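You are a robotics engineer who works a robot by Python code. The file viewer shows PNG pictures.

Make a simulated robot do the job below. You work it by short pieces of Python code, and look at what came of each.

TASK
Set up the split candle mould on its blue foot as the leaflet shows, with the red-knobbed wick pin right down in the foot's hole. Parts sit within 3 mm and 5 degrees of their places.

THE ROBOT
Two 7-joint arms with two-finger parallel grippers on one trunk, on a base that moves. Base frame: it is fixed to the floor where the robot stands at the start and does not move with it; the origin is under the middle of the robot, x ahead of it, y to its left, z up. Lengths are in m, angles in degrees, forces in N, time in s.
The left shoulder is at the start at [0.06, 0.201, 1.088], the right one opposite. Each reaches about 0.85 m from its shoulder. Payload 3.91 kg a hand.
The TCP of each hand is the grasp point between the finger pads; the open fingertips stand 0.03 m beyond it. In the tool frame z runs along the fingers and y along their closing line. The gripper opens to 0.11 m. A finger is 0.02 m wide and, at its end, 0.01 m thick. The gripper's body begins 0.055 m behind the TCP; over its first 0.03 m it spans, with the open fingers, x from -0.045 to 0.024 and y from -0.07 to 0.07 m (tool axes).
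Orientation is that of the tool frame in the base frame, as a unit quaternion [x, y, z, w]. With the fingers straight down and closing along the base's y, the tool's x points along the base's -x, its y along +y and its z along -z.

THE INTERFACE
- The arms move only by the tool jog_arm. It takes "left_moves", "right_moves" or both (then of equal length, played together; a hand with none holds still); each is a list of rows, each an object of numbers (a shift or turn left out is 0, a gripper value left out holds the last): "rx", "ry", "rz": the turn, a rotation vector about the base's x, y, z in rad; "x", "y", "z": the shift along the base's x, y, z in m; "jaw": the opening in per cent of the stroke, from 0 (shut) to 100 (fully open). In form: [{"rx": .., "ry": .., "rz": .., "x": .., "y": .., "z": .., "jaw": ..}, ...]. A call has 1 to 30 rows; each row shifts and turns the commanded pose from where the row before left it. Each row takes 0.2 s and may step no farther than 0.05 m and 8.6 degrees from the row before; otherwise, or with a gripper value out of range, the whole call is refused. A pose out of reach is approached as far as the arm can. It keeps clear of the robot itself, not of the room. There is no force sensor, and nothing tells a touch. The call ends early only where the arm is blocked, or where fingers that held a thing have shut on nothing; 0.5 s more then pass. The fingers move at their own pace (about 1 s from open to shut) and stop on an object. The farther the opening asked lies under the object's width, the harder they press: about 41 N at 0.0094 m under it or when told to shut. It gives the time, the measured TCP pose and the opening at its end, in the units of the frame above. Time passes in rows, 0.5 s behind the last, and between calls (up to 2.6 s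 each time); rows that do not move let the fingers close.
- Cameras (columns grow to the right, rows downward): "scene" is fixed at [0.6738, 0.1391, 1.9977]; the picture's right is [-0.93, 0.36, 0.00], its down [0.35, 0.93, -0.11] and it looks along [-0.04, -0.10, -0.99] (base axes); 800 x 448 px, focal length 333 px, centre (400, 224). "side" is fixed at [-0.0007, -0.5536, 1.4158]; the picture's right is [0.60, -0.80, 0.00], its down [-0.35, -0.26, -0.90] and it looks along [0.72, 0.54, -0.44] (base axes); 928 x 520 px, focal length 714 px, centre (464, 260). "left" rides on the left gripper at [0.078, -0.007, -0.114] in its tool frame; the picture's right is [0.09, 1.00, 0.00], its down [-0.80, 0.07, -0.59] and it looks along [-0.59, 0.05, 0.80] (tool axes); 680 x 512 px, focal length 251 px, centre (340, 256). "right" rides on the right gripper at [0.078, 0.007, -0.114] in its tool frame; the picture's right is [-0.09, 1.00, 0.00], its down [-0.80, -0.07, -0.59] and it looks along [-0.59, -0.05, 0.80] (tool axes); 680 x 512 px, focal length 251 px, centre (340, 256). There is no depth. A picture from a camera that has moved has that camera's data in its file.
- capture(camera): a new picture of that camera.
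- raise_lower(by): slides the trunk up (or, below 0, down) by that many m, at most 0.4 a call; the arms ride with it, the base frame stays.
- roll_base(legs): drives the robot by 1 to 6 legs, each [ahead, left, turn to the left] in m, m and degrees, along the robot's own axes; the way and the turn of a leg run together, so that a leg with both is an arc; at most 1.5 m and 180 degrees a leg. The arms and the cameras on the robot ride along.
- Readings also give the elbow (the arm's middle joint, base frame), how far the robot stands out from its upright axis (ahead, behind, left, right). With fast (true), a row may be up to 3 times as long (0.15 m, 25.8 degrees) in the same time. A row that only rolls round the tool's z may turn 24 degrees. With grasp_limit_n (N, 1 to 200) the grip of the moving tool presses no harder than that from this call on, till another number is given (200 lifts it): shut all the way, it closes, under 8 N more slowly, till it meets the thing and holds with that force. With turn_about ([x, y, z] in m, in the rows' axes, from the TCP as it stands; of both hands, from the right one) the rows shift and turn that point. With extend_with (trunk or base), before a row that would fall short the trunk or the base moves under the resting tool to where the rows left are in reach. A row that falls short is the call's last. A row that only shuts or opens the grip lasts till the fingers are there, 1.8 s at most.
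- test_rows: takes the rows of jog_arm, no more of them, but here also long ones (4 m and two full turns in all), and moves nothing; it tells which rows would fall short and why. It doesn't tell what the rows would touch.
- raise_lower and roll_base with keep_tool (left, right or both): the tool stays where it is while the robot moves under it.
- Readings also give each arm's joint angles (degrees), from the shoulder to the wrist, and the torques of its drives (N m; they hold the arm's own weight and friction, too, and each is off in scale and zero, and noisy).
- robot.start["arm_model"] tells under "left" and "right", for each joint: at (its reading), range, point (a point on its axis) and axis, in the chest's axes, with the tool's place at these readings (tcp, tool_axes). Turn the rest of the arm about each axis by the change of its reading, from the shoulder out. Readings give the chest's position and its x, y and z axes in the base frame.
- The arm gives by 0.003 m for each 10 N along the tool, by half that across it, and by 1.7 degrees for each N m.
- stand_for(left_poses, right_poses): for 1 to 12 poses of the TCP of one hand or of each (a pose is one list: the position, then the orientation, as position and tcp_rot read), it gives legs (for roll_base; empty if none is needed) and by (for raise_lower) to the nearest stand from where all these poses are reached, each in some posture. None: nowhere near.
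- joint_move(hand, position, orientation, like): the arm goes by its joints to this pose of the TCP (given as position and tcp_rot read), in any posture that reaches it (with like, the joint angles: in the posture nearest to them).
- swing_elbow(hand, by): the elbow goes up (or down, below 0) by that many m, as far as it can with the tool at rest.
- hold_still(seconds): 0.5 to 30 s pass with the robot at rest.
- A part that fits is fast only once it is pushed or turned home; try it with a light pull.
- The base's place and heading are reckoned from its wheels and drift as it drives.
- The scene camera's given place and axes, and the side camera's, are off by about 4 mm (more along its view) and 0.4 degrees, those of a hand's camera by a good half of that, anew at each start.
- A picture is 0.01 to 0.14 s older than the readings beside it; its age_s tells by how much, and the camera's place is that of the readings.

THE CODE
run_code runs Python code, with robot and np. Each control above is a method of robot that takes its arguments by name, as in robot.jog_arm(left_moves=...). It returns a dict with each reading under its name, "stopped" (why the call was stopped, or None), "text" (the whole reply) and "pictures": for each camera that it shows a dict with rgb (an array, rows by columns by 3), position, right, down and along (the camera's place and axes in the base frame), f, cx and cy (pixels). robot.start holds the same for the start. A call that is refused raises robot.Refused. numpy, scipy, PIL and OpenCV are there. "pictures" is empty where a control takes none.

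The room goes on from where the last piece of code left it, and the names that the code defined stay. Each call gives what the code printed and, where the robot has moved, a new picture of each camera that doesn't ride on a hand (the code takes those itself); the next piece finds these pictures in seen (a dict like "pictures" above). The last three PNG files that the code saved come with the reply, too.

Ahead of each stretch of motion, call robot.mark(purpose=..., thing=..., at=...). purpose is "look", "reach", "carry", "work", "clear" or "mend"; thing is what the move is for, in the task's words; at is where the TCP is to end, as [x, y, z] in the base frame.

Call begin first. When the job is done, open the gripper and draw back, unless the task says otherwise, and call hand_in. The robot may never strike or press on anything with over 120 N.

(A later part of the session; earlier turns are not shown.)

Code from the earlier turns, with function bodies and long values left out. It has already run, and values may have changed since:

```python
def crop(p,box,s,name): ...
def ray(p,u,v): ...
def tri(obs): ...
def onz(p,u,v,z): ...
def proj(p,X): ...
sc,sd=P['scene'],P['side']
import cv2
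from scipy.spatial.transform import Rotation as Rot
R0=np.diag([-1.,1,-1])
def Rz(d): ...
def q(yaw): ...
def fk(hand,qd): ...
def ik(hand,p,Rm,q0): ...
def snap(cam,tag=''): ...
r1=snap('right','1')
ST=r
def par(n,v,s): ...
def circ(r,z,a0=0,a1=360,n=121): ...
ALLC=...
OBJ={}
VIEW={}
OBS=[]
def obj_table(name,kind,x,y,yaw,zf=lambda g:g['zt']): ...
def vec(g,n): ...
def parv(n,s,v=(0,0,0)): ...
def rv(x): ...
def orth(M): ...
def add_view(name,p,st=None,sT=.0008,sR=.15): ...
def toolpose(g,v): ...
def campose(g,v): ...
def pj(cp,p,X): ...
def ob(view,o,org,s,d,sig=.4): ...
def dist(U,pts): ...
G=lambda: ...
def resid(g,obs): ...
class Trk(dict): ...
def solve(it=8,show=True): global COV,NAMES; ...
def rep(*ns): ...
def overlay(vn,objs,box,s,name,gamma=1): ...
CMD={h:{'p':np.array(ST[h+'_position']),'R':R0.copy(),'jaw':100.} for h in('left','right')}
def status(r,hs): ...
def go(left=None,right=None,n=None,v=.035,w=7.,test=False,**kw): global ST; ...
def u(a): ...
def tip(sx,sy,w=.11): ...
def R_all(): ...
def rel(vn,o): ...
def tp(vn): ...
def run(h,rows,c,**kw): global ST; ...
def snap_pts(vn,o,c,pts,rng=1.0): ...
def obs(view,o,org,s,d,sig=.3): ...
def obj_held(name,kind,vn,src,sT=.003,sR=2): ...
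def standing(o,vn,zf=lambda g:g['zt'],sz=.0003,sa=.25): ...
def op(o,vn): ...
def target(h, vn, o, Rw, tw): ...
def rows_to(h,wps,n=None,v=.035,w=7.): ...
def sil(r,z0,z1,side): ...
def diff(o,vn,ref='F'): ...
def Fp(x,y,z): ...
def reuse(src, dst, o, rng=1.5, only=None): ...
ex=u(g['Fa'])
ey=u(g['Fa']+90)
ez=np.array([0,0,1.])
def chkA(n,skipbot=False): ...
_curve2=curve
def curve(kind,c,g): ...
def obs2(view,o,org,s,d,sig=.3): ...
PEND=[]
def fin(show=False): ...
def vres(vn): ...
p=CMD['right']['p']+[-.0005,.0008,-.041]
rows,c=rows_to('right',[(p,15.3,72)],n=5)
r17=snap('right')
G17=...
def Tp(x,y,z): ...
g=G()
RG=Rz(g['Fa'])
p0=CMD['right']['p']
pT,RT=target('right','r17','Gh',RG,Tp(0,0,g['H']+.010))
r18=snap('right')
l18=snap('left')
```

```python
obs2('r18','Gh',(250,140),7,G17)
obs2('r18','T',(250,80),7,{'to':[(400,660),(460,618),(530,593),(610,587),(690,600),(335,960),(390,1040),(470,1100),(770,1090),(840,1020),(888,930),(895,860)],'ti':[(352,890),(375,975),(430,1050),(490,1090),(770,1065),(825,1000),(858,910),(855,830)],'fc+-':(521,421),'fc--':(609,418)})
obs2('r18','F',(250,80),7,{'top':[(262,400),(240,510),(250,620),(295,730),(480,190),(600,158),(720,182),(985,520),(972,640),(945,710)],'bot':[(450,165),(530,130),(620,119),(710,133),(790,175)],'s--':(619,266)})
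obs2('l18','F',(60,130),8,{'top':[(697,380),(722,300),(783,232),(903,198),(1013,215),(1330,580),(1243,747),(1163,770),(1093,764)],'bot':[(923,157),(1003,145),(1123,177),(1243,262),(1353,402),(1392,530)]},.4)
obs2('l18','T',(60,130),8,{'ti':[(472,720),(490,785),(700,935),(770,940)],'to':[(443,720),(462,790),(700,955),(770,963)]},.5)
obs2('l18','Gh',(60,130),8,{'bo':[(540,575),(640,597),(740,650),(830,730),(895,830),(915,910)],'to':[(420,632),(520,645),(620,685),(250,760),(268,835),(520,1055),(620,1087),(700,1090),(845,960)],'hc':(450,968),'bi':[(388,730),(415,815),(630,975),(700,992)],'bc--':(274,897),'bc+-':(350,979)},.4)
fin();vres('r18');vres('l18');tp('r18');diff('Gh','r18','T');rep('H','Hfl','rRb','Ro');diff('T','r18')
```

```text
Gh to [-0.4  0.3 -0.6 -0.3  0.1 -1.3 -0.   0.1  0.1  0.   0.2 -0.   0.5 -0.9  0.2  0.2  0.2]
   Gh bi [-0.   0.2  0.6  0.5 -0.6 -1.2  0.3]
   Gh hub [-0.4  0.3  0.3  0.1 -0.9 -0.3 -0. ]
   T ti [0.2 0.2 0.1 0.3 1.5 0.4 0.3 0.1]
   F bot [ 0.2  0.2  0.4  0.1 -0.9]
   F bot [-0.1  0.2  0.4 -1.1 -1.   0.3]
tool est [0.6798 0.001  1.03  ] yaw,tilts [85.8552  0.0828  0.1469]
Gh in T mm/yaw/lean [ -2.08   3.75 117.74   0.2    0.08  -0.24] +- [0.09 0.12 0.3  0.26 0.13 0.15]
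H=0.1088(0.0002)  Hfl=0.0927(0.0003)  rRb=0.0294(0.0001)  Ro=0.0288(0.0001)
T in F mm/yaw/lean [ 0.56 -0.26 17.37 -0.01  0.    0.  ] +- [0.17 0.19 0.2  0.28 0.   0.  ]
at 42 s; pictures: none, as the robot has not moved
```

```python
p0=CMD['right']['p']
go(right=[(p0+.0021*ex-.0037*ey-.007*ez,Rz(-.2)@CMD['right']['R'],None)],n=4)
r19=snap('right');add_view('r19',r19,ST);l19=snap('left');add_view('l19',l19,ST);VIEW['l19']['holder']='r19'
crop(r19,(250,80,430,300),7,'b.png');crop(l19,(60,130,250,280),8,'c.png')
```

```text
t 44.4 stopped None chest [0.2306, -0.0201, 1.0882]
right cmd [ 0.684  -0.0064  1.0221] read-cmd mm [-2.7  0.1  2.1] deg [0.01 0.08 0.08] w 0.0686
   q [-16.0, 43.7, 25.4, 87.5, -35.6, 69.5, -31.1] tau [-3.4, -21.33, 2.87, -4.53, -0.12, -0.03, -0.07]
at 44 s; pictures: scene, side, b.png, c.png
```

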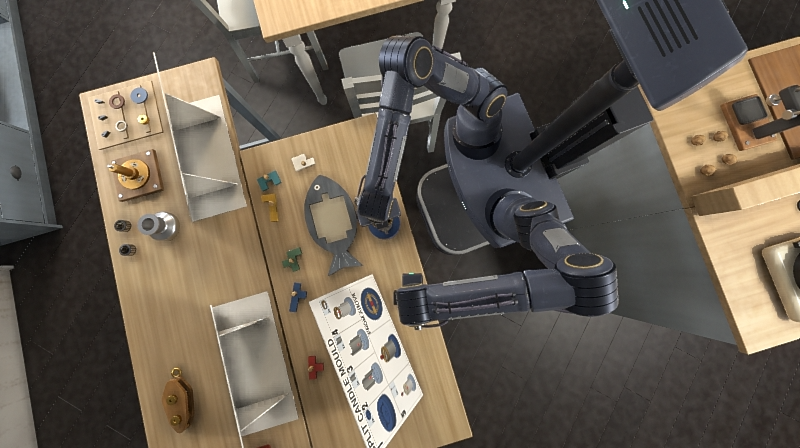

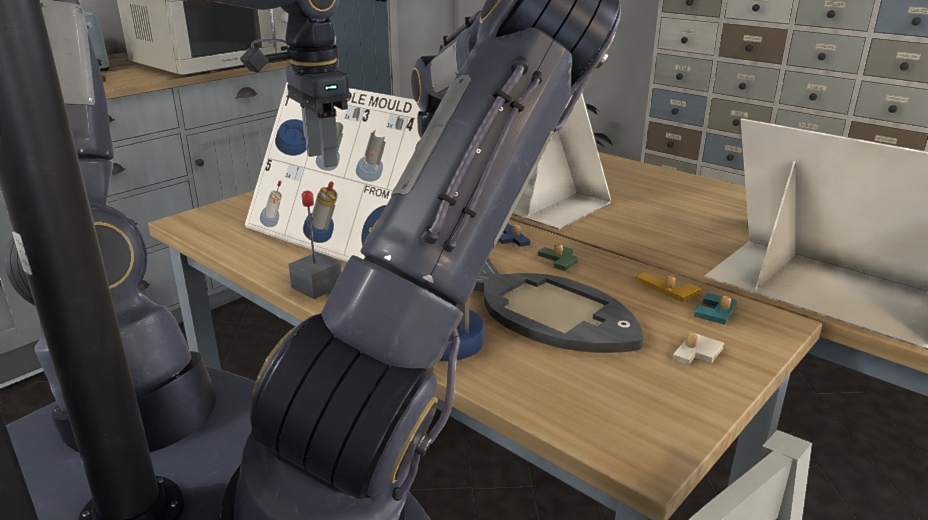

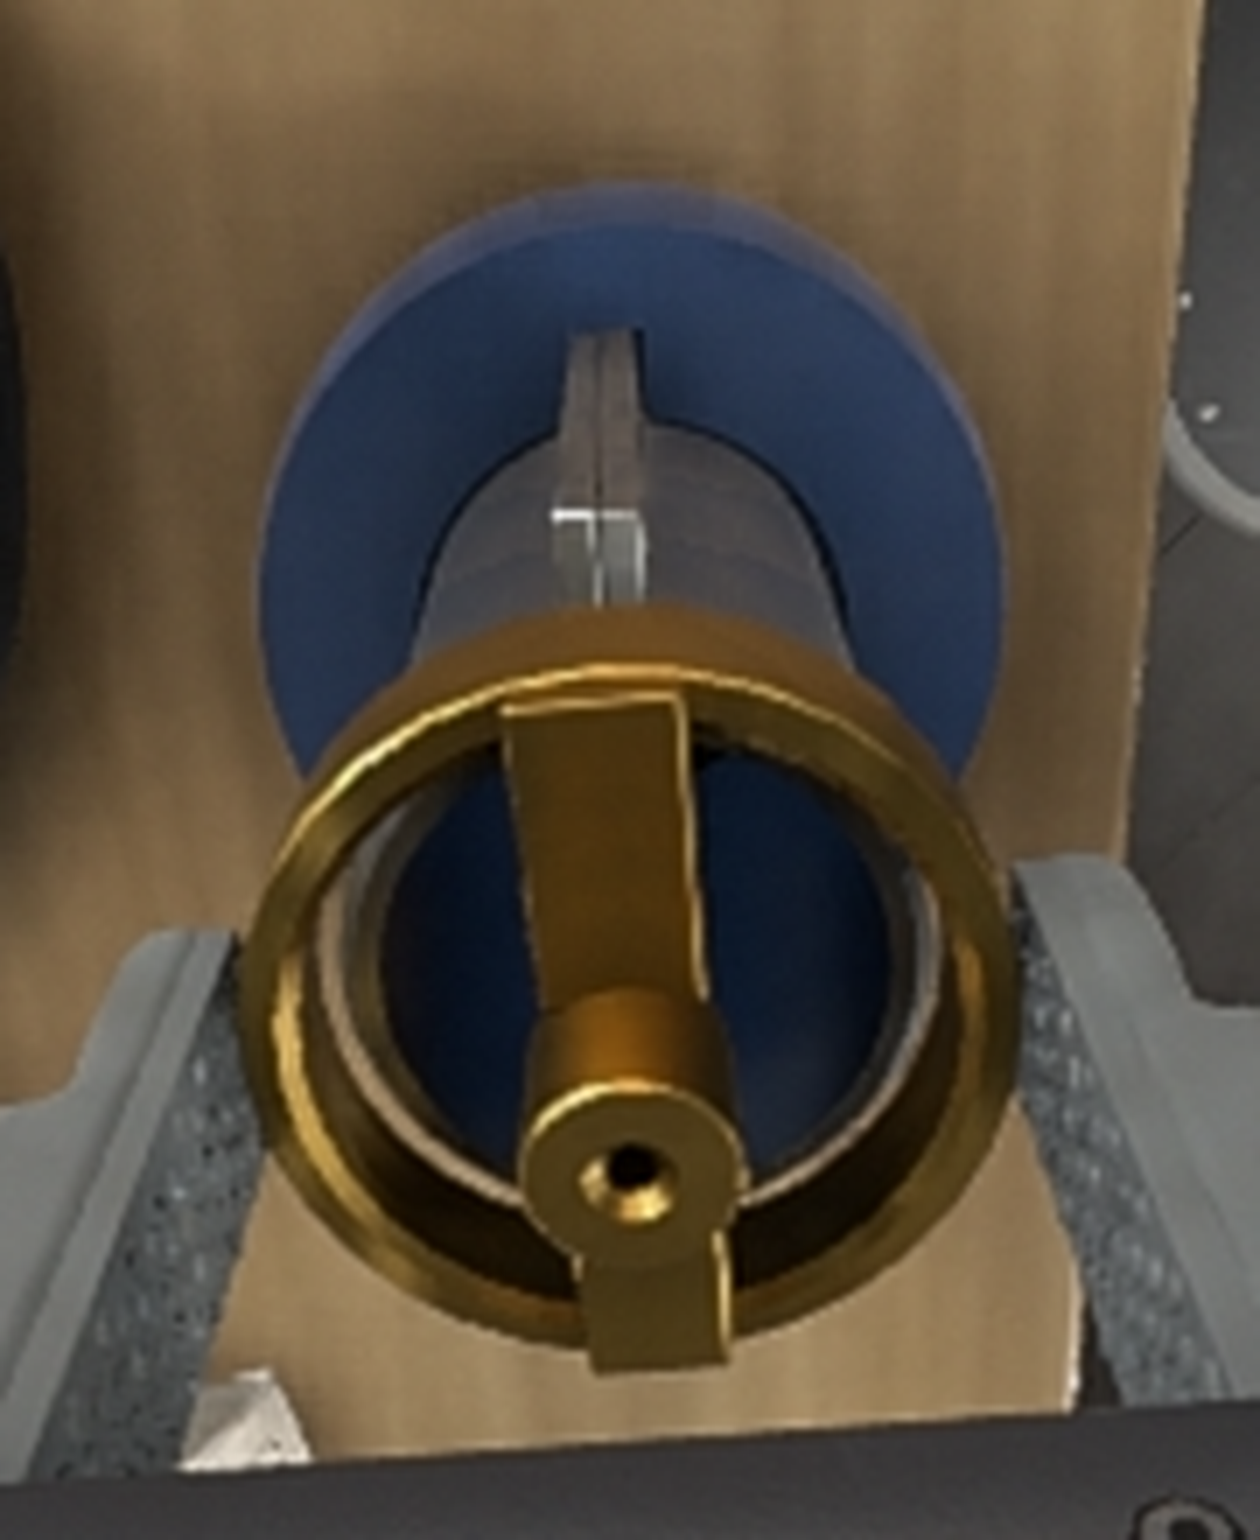

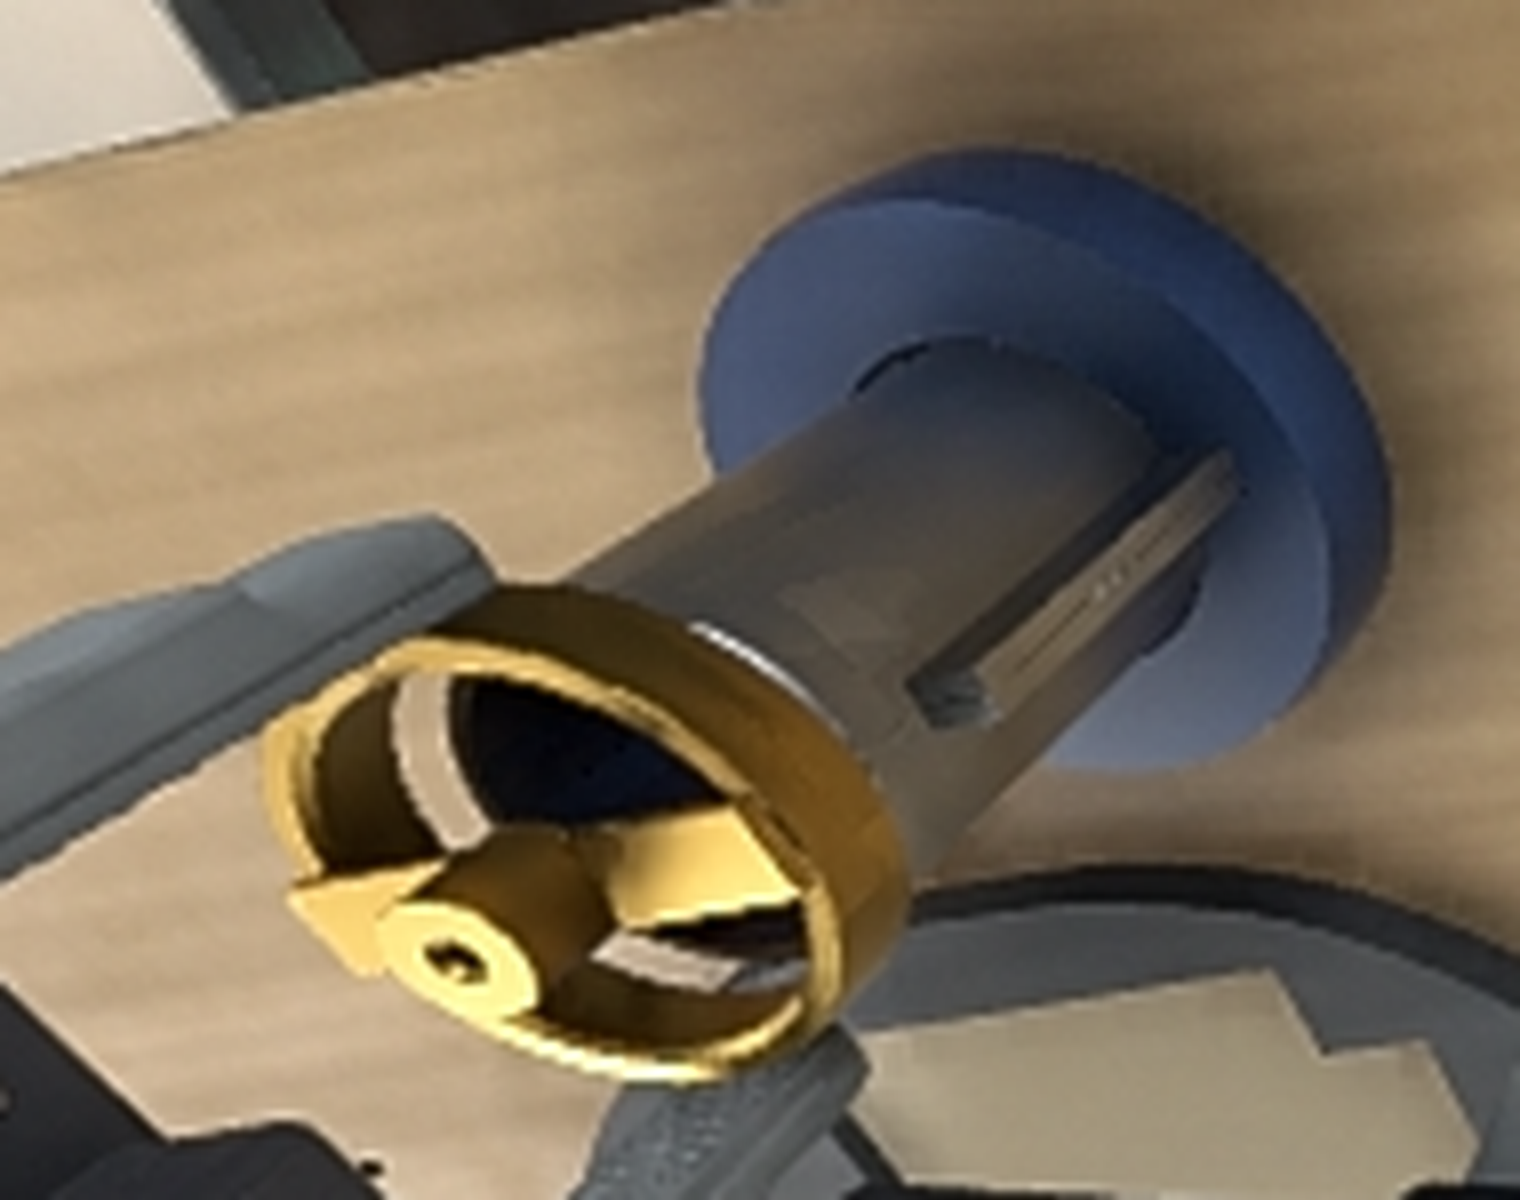

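```python
obs2('r19','T',(250,80),7,{'to':[(342,960),(365,1055),(425,1135),(490,1182),(790,1172),(860,1105),(912,1020),(925,940)],'ti':[(415,855),(383,930),(388,1020),(430,1105),(480,1152),(790,1150),(850,1085),(887,990),(880,890),(835,820)],'fc+-':(551,511),'fc--':(640,507)})
obs2('r19','F',(250,80),7,{'top':[(280,460),(257,570),(265,680),(295,765),(500,253),(620,222),(740,245),(1005,570),(998,680),(970,765)],'bot':[(460,230),(545,192),(635,180),(725,193),(810,237)],'s--':(644,328)})
obs2('l19','F',(60,130),8,{'top':[(697,380),(722,300),(783,232),(903,198),(1013,215),(1330,580),(1243,747),(1163,770),(1093,764)],'bot':[(923,157),(1003,145),(1123,177),(1243,262),(1353,402),(1392,530)]},.4)
obs2('l19','T',(60,130),8,{'to':[(448,720),(466,790),(680,948)]},.5)
obs2('l19','Gh',(60,130),8,{'bo':[(540,583),(640,603),(740,657),(830,740),(885,825),(908,900)],'to':[(430,638),(520,650),(620,690),(263,770),(282,845),(520,1047),(620,1079),(700,1083),(842,960)],'hc':(458,964),'bi':[(392,740),(420,820),(630,972),(700,992)],'bc--':(287,898),'bc+-':(360,976)},.4)
fin();vres('r19');vres('l19');tp('r19');diff('Gh','r18','T');diff('Gh','r19','T')
```

```text
T to [ 0.1 -0.2 -0.1 -0.1  0.1 -0.9 -0.9 -0.6]
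   T ti [-0.2 -0.1  0.1  0.   0.9  1.6  0.5  0.2  0.2  0.1]
   F top [-0.1 -0.4  0.8  0.4  0.2  0.1  0.2  0.  -0.1]
   F bot [-0.1  0.1  0.5 -1.1 -1.   0.2]
   Gh bc-- [0.8 0.8]
tool est [ 0.6817 -0.0055  1.0239] yaw,tilts [85.8315  0.1462  0.1108]
Gh in T mm/yaw/lean [ -2.06   3.75 117.81   0.2    0.08  -0.15] +- [0.08 0.11 0.29 0.23 0.13 0.14]
Gh in T mm/yaw/lean [  0.29  -2.8  111.65   0.17   0.14  -0.14] +- [0.07 0.13 0.3  0.23 0.13 0.14]
at 44 s; pictures: none, as the robot has not moved
```

```python
def flow(a,b,box):
    A=cv2.cvtColor(a['rgb'],cv2.COLOR_RGB2GRAY).astype('float32');B=cv2.cvtColor(b['rgb'],cv2.COLOR_RGB2GRAY).astype('float32');x0,y0,x1,y1=box
    m=cv2.matchTemplate(B[y0-20:y1+20,x0-20:x1+20],A[y0:y1,x0:x1],cv2.TM_CCOEFF_NORMED);k=np.unravel_index(m.argmax(),m.shape)
    W=np.array([[1,0,x0+k[1]-20],[0,1,y0+k[0]-20]],'float32');c,W=cv2.findTransformECC(A[y0:y1,x0:x1],B,W,cv2.MOTION_TRANSLATION,(3,50,1e-5),None,3);return (W[:,2]-[x0,y0]).round(2)
r20=snap('right');l20=snap('left')
print(r19['position'],r20['position'],flow(r19,r20,(300,100,380,160)),flow(l19,l20,(100,235,130,262)),flow(l19,l20,(160,140,240,200)))
```

```text
[ 0.6695 -0.083   1.1379] [ 0.6695 -0.083   1.1379] [0.01 0.02] [0.02 0.01] [-0.02 -0.02]
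at 44 s; pictures: none, as the robot has not moved
```

```python
p0=CMD['right']['p'];d=-.0003*ex+.0028*ey
go(right=[(p0+d-.001*ez,None,None),(p0+d-.005*ez,None,None)],n=6)
r20=snap('right');add_view('r20',r20,ST);l20=snap('left');add_view('l20',l20,ST);VIEW['l20']['holder']='r20'
crop(r20,(250,80,430,300),7,'b.png');crop(l20,(60,130,250,280),8,'c.png')
```

```text
t 46.0 stopped None chest [0.2307, -0.0201, 1.0882]
right cmd [ 0.684  -0.0036  1.0171] read-cmd mm [-2.2  0.3  2.3] deg [0.01 0.08 0.08] w 0.0686
   q [-16.3, 44.4, 25.1, 87.5, -35.9, 68.9, -30.7] tau [-3.33, -21.19, 2.78, -4.27, -0.22, -0.13, -0.01]
at 46 s; pictures: scene, side, b.png, c.png
```

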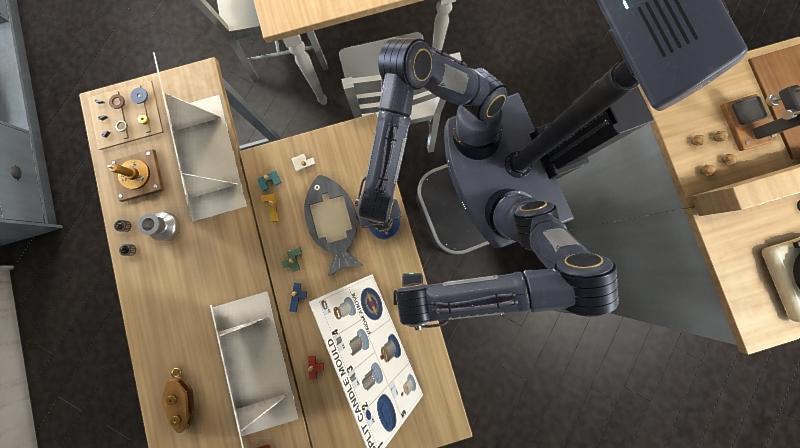

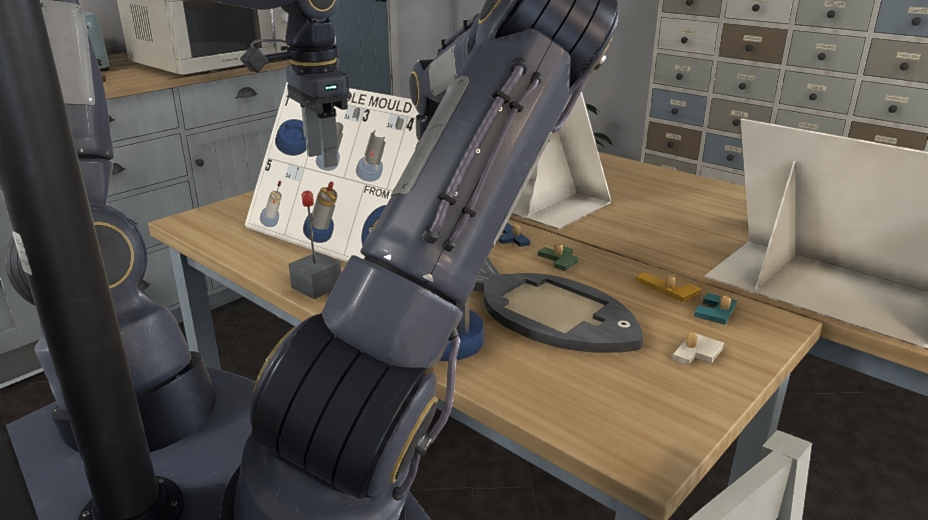

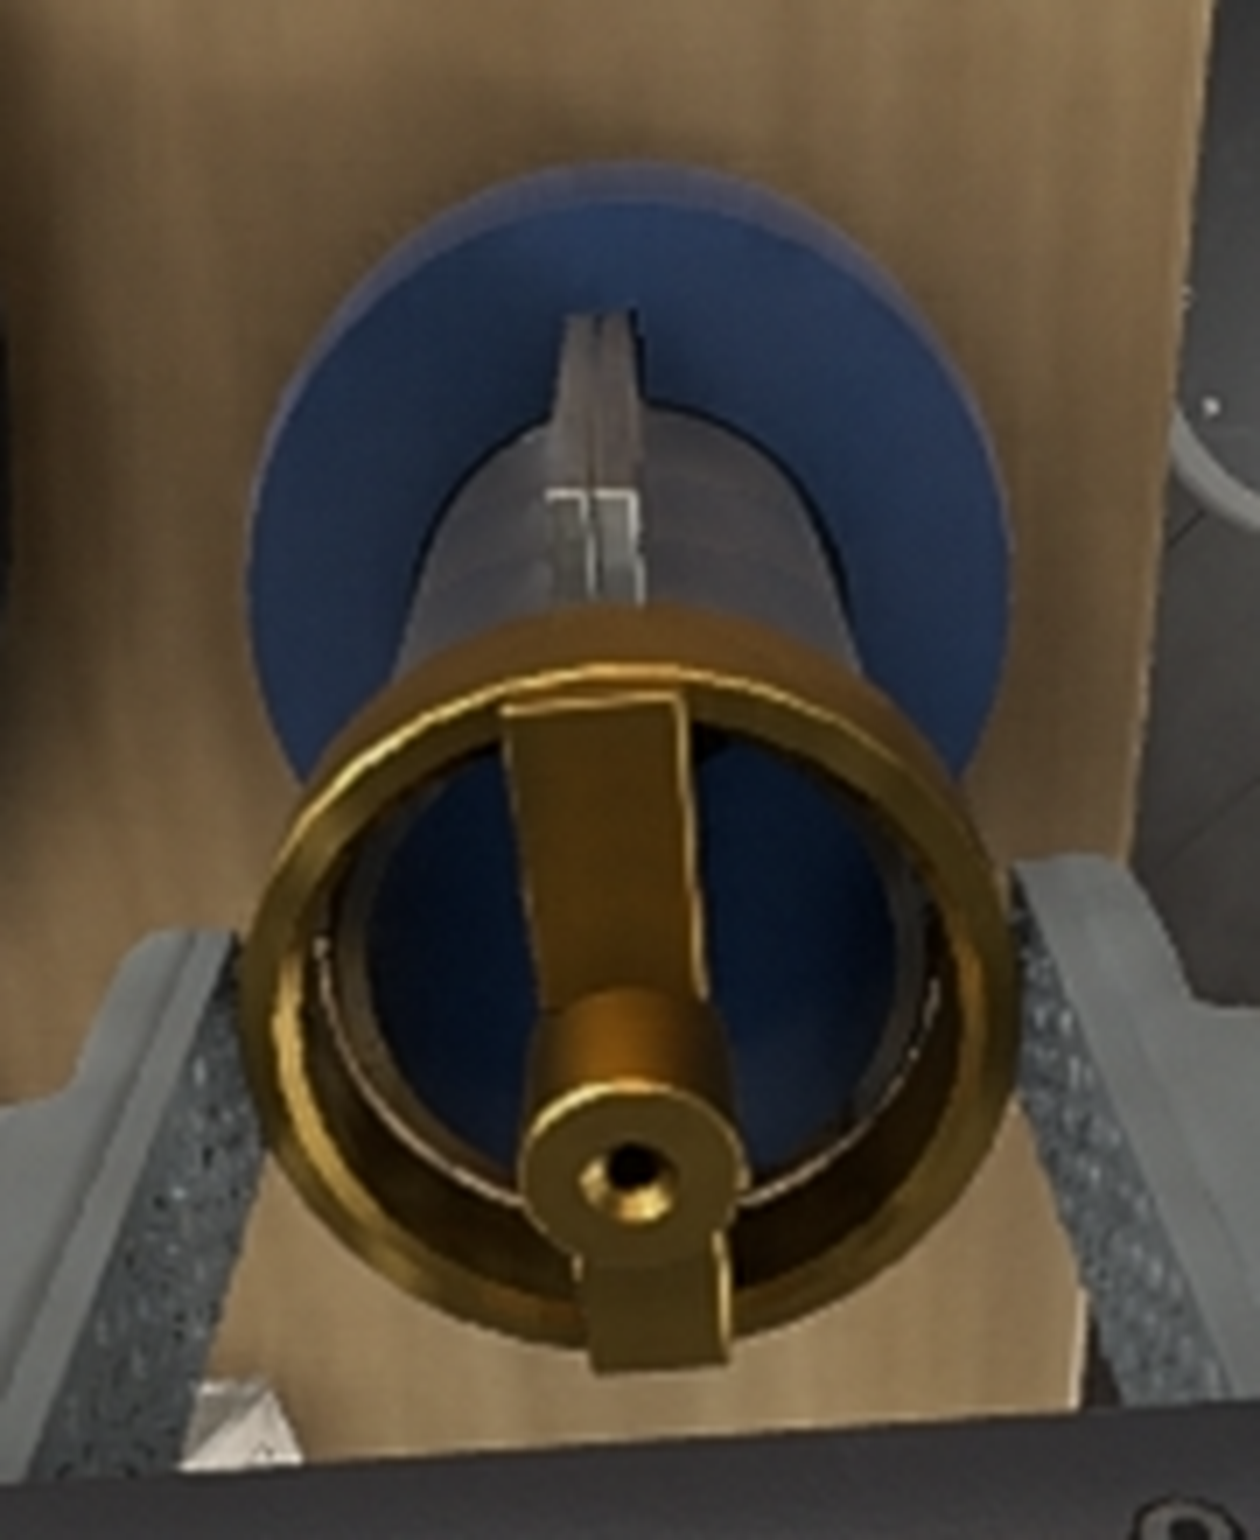

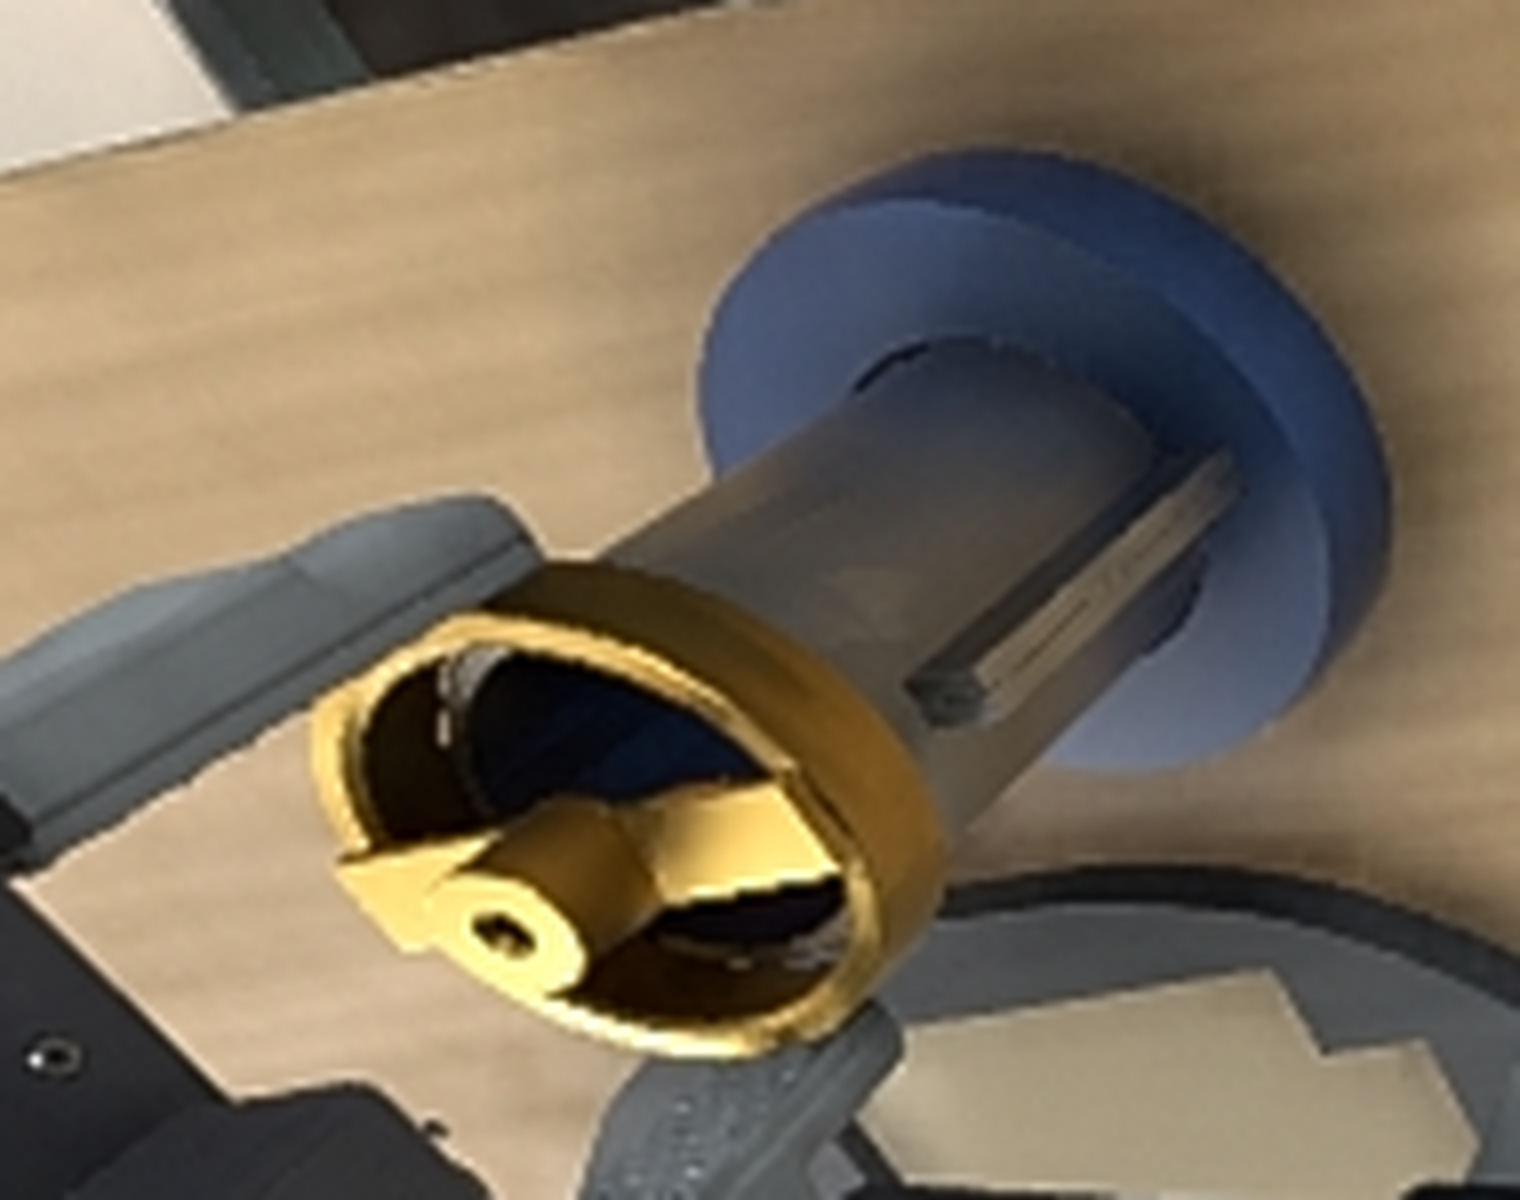

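```python
p0=CMD['right']['p'];pT=p0-.0145*ez
robot.mark(purpose="work",thing="brass ring",at=[float(x) for x in pT])
go(right=[(pT,None,None)],n=7)
r21=snap('right');add_view('r21',r21,ST);l21=snap('left');add_view('l21',l21,ST);VIEW['l21']['holder']='r21'
crop(r21,(250,80,430,300),7,'b.png');crop(l21,(60,130,250,280),8,'c.png')
```

```text
t 47.5 stopped None chest [0.2302, -0.0201, 1.0883]
right cmd [ 0.684  -0.0036  1.0026] read-cmd mm [-3.4 -0.2  3.4] deg [0.01 0.08 0.08] w 0.0686
   q [-16.1, 45.2, 24.6, 88.6, -36.5, 67.0, -30.2] tau [-2.41, -18.07, 1.96, -3.83, -0.54, -0.24, -0.08]
at 48 s; pictures: scene, side, b.png, c.png
```

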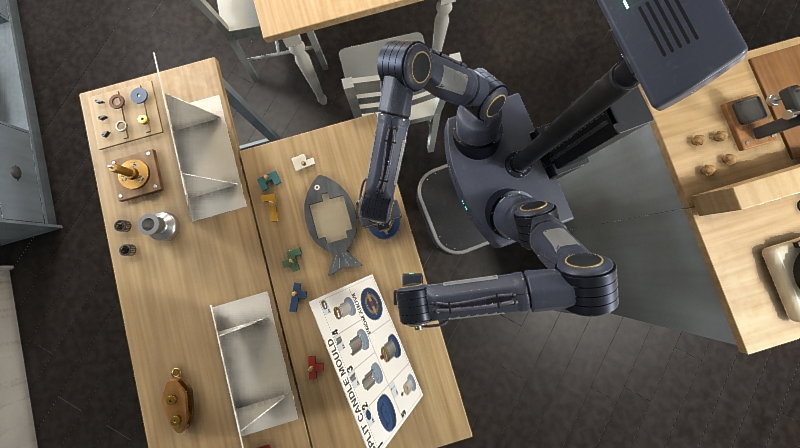

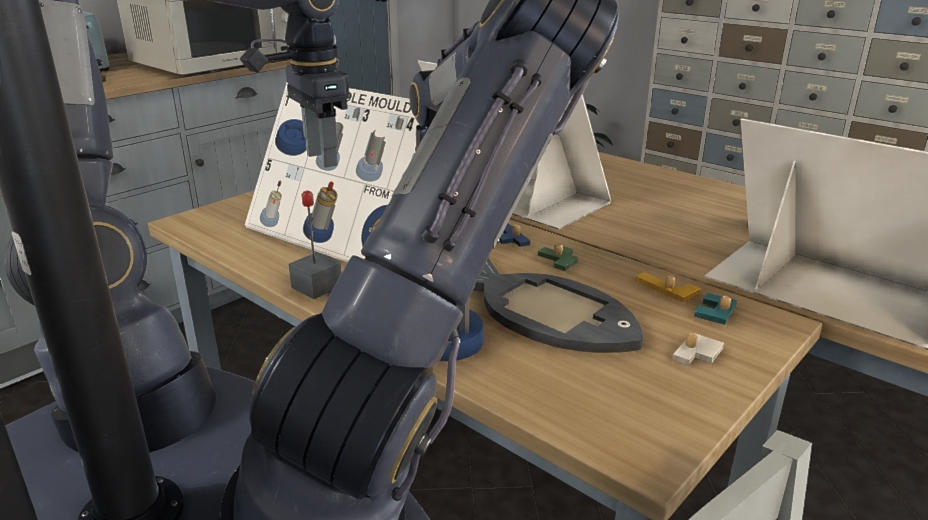

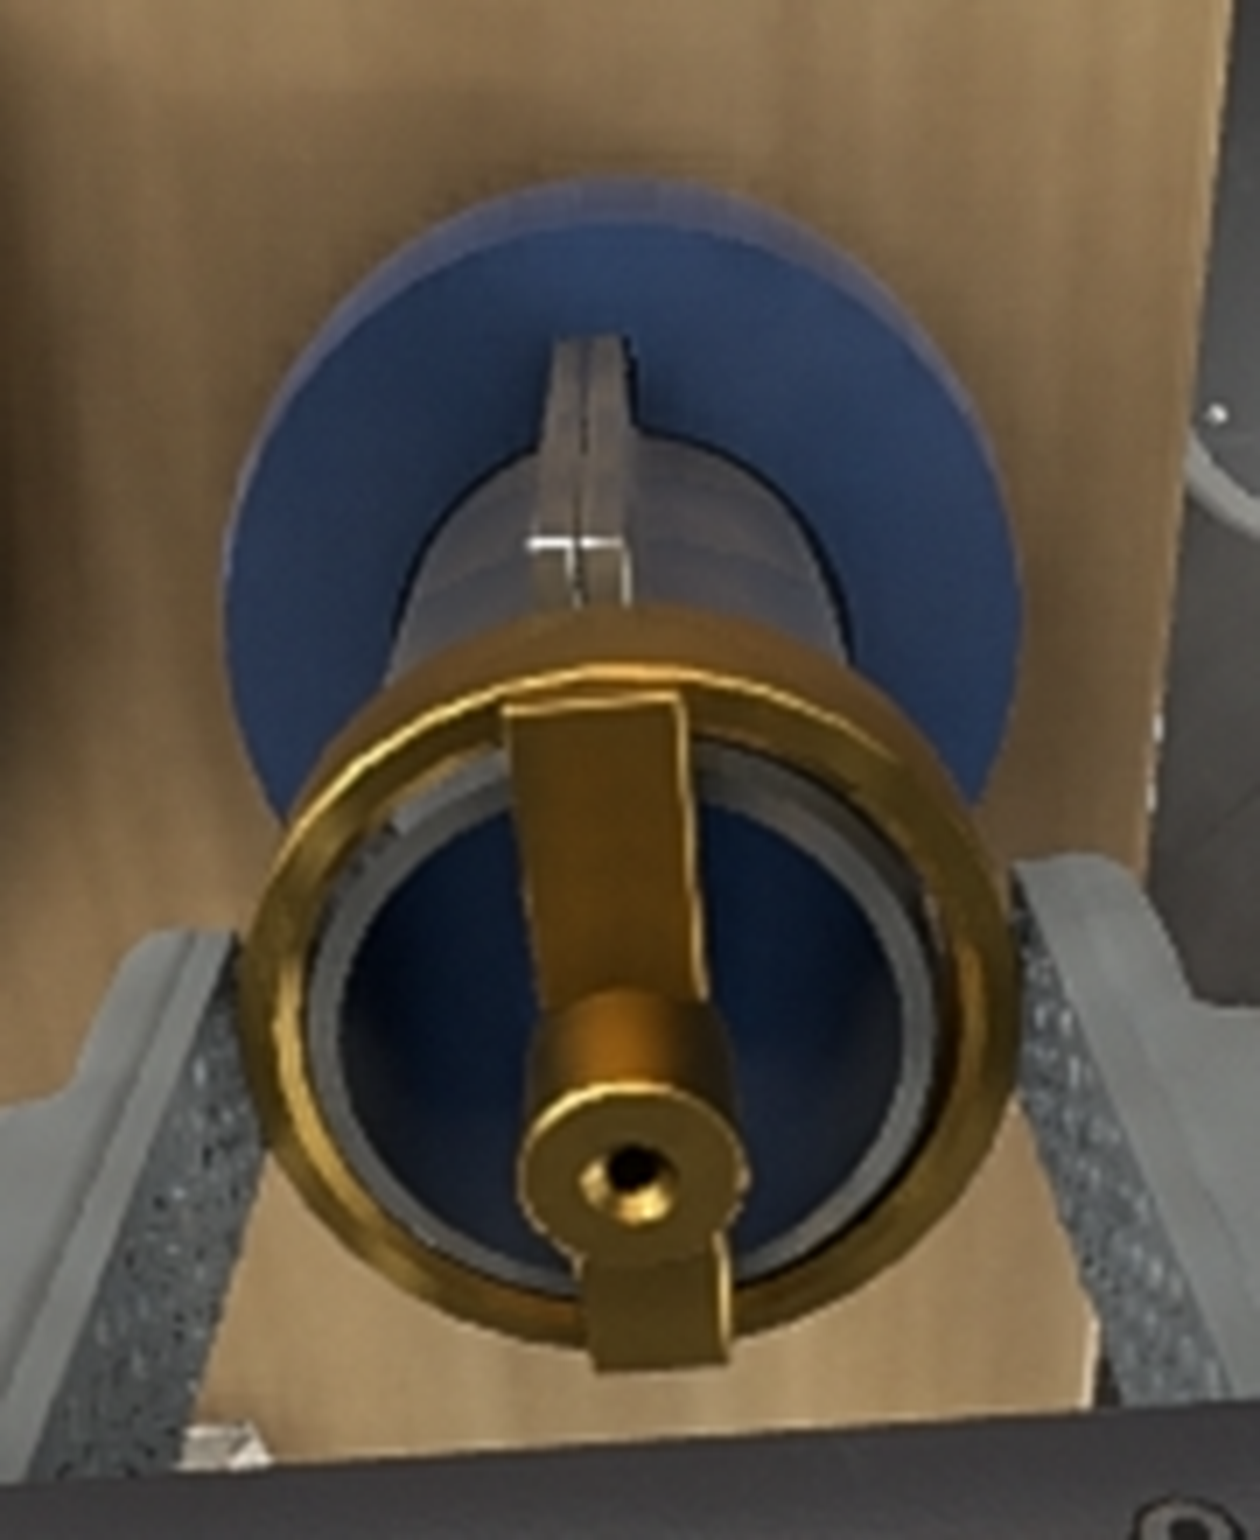

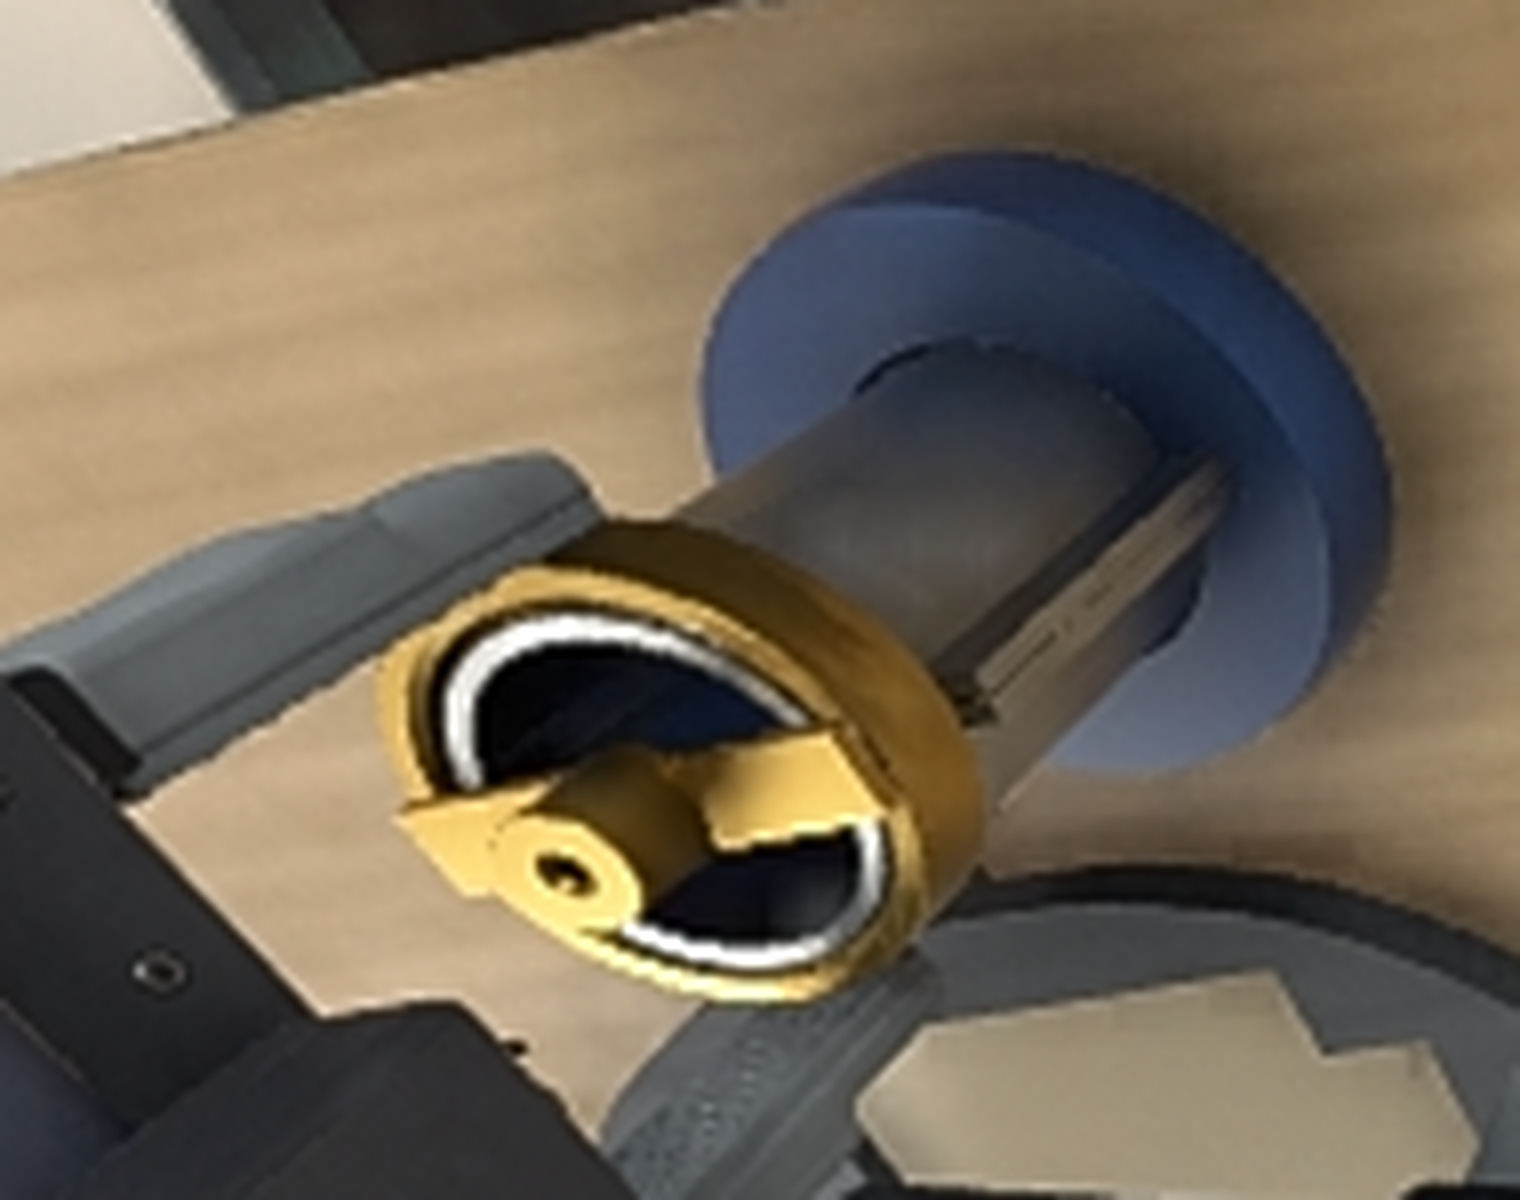

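```python
obs2('r21','T',(250,80),7,{'ti':[(470,825),(400,885),(350,970),(340,1050),(365,1140),(430,1215),(510,1258),(780,1235),(850,1165),(895,1080),(898,990),(860,905),(790,840),(730,812)],'fc+-':(528,538),'fc--':(624,535)})
obs2('r21','F',(250,80),7,{'top':[(245,470),(220,590),(230,700),(265,795),(490,250),(610,220),(740,243),(1024,600),(1014,700),(985,785)],'bot':[(440,228),(530,187),(620,173),(715,186),(810,232)],'s--':(626,334)})
obs2('l21','F',(60,130),8,{'top':[(699,380),(724,300),(785,234),(903,202),(1013,218),(1330,580),(1243,749),(1163,772),(1093,766)],'bot':[(923,160),(1003,148),(1123,180),(1243,264),(1353,404),(1393,530)]},.4)
obs2('l21','T',(60,130),8,{'ti':[(475,730),(510,660),(590,642),(700,672),(720,942),(800,940),(855,870)]},.5)
obs2('l21','Gh',(60,130),8,{'bo':[(640,518),(740,543),(830,592),(920,680),(980,790)],'to':[(530,568),(620,575),(377,700),(392,770),(620,967),(700,997),(780,1003),(920,880)],'hc':(566,876),'bc--':(397,820),'bc+-':(468,898)},.4)
fin();vres('r21');vres('l21');tp('r21');diff('Gh','r21','T');rep('Hfl','H','rH','rbH','rhH')
crop(l21,(335,90,425,190),12,'a.png');crop(sd,(275,180,355,305),11,'b.png');crop(r1,(555,90,680,155),11,'c.png')
```

```text
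T ti [ 0.1 -0.  -0.   0.3  0.   0.   0.1  0.5 -0.8  0.5  0.3  0.1 -0.1 -0.1]
   T fc+- [-0.1 -0.8]
   F top [ 1.1 -0.2 -0.1 -0.2 -0.2 -0.2 -0.1  0.3 -0.2  0. ]
   F top [-0.4 -0.2  0.8  0.1  0.4 -0.   0.1  0.3 -0.1]
   F bot [-0.1  0.1  0.6 -1.1 -1.1  0.2]
   Gh bo [ 0.1  0.3  0.5 -0.7  0.2]
   Gh bc-- [0.4 0.9]
tool est [ 0.6807 -0.0032  1.0062] yaw,tilts [85.8102  0.1366  0.159 ]
Gh in T mm/yaw/lean [-0.92 -0.45 93.87  0.16  0.11 -0.18] +- [0.07 0.11 0.28 0.21 0.12 0.13]
Hfl=0.0927(0.0003)  H=0.1089(0.0002)  rH=0.0157(0.0002)  rbH=0.0196(0.0002)  rhH=0.0349(0.0002)
at 48 s; pictures: a.png, b.png, c.png
```

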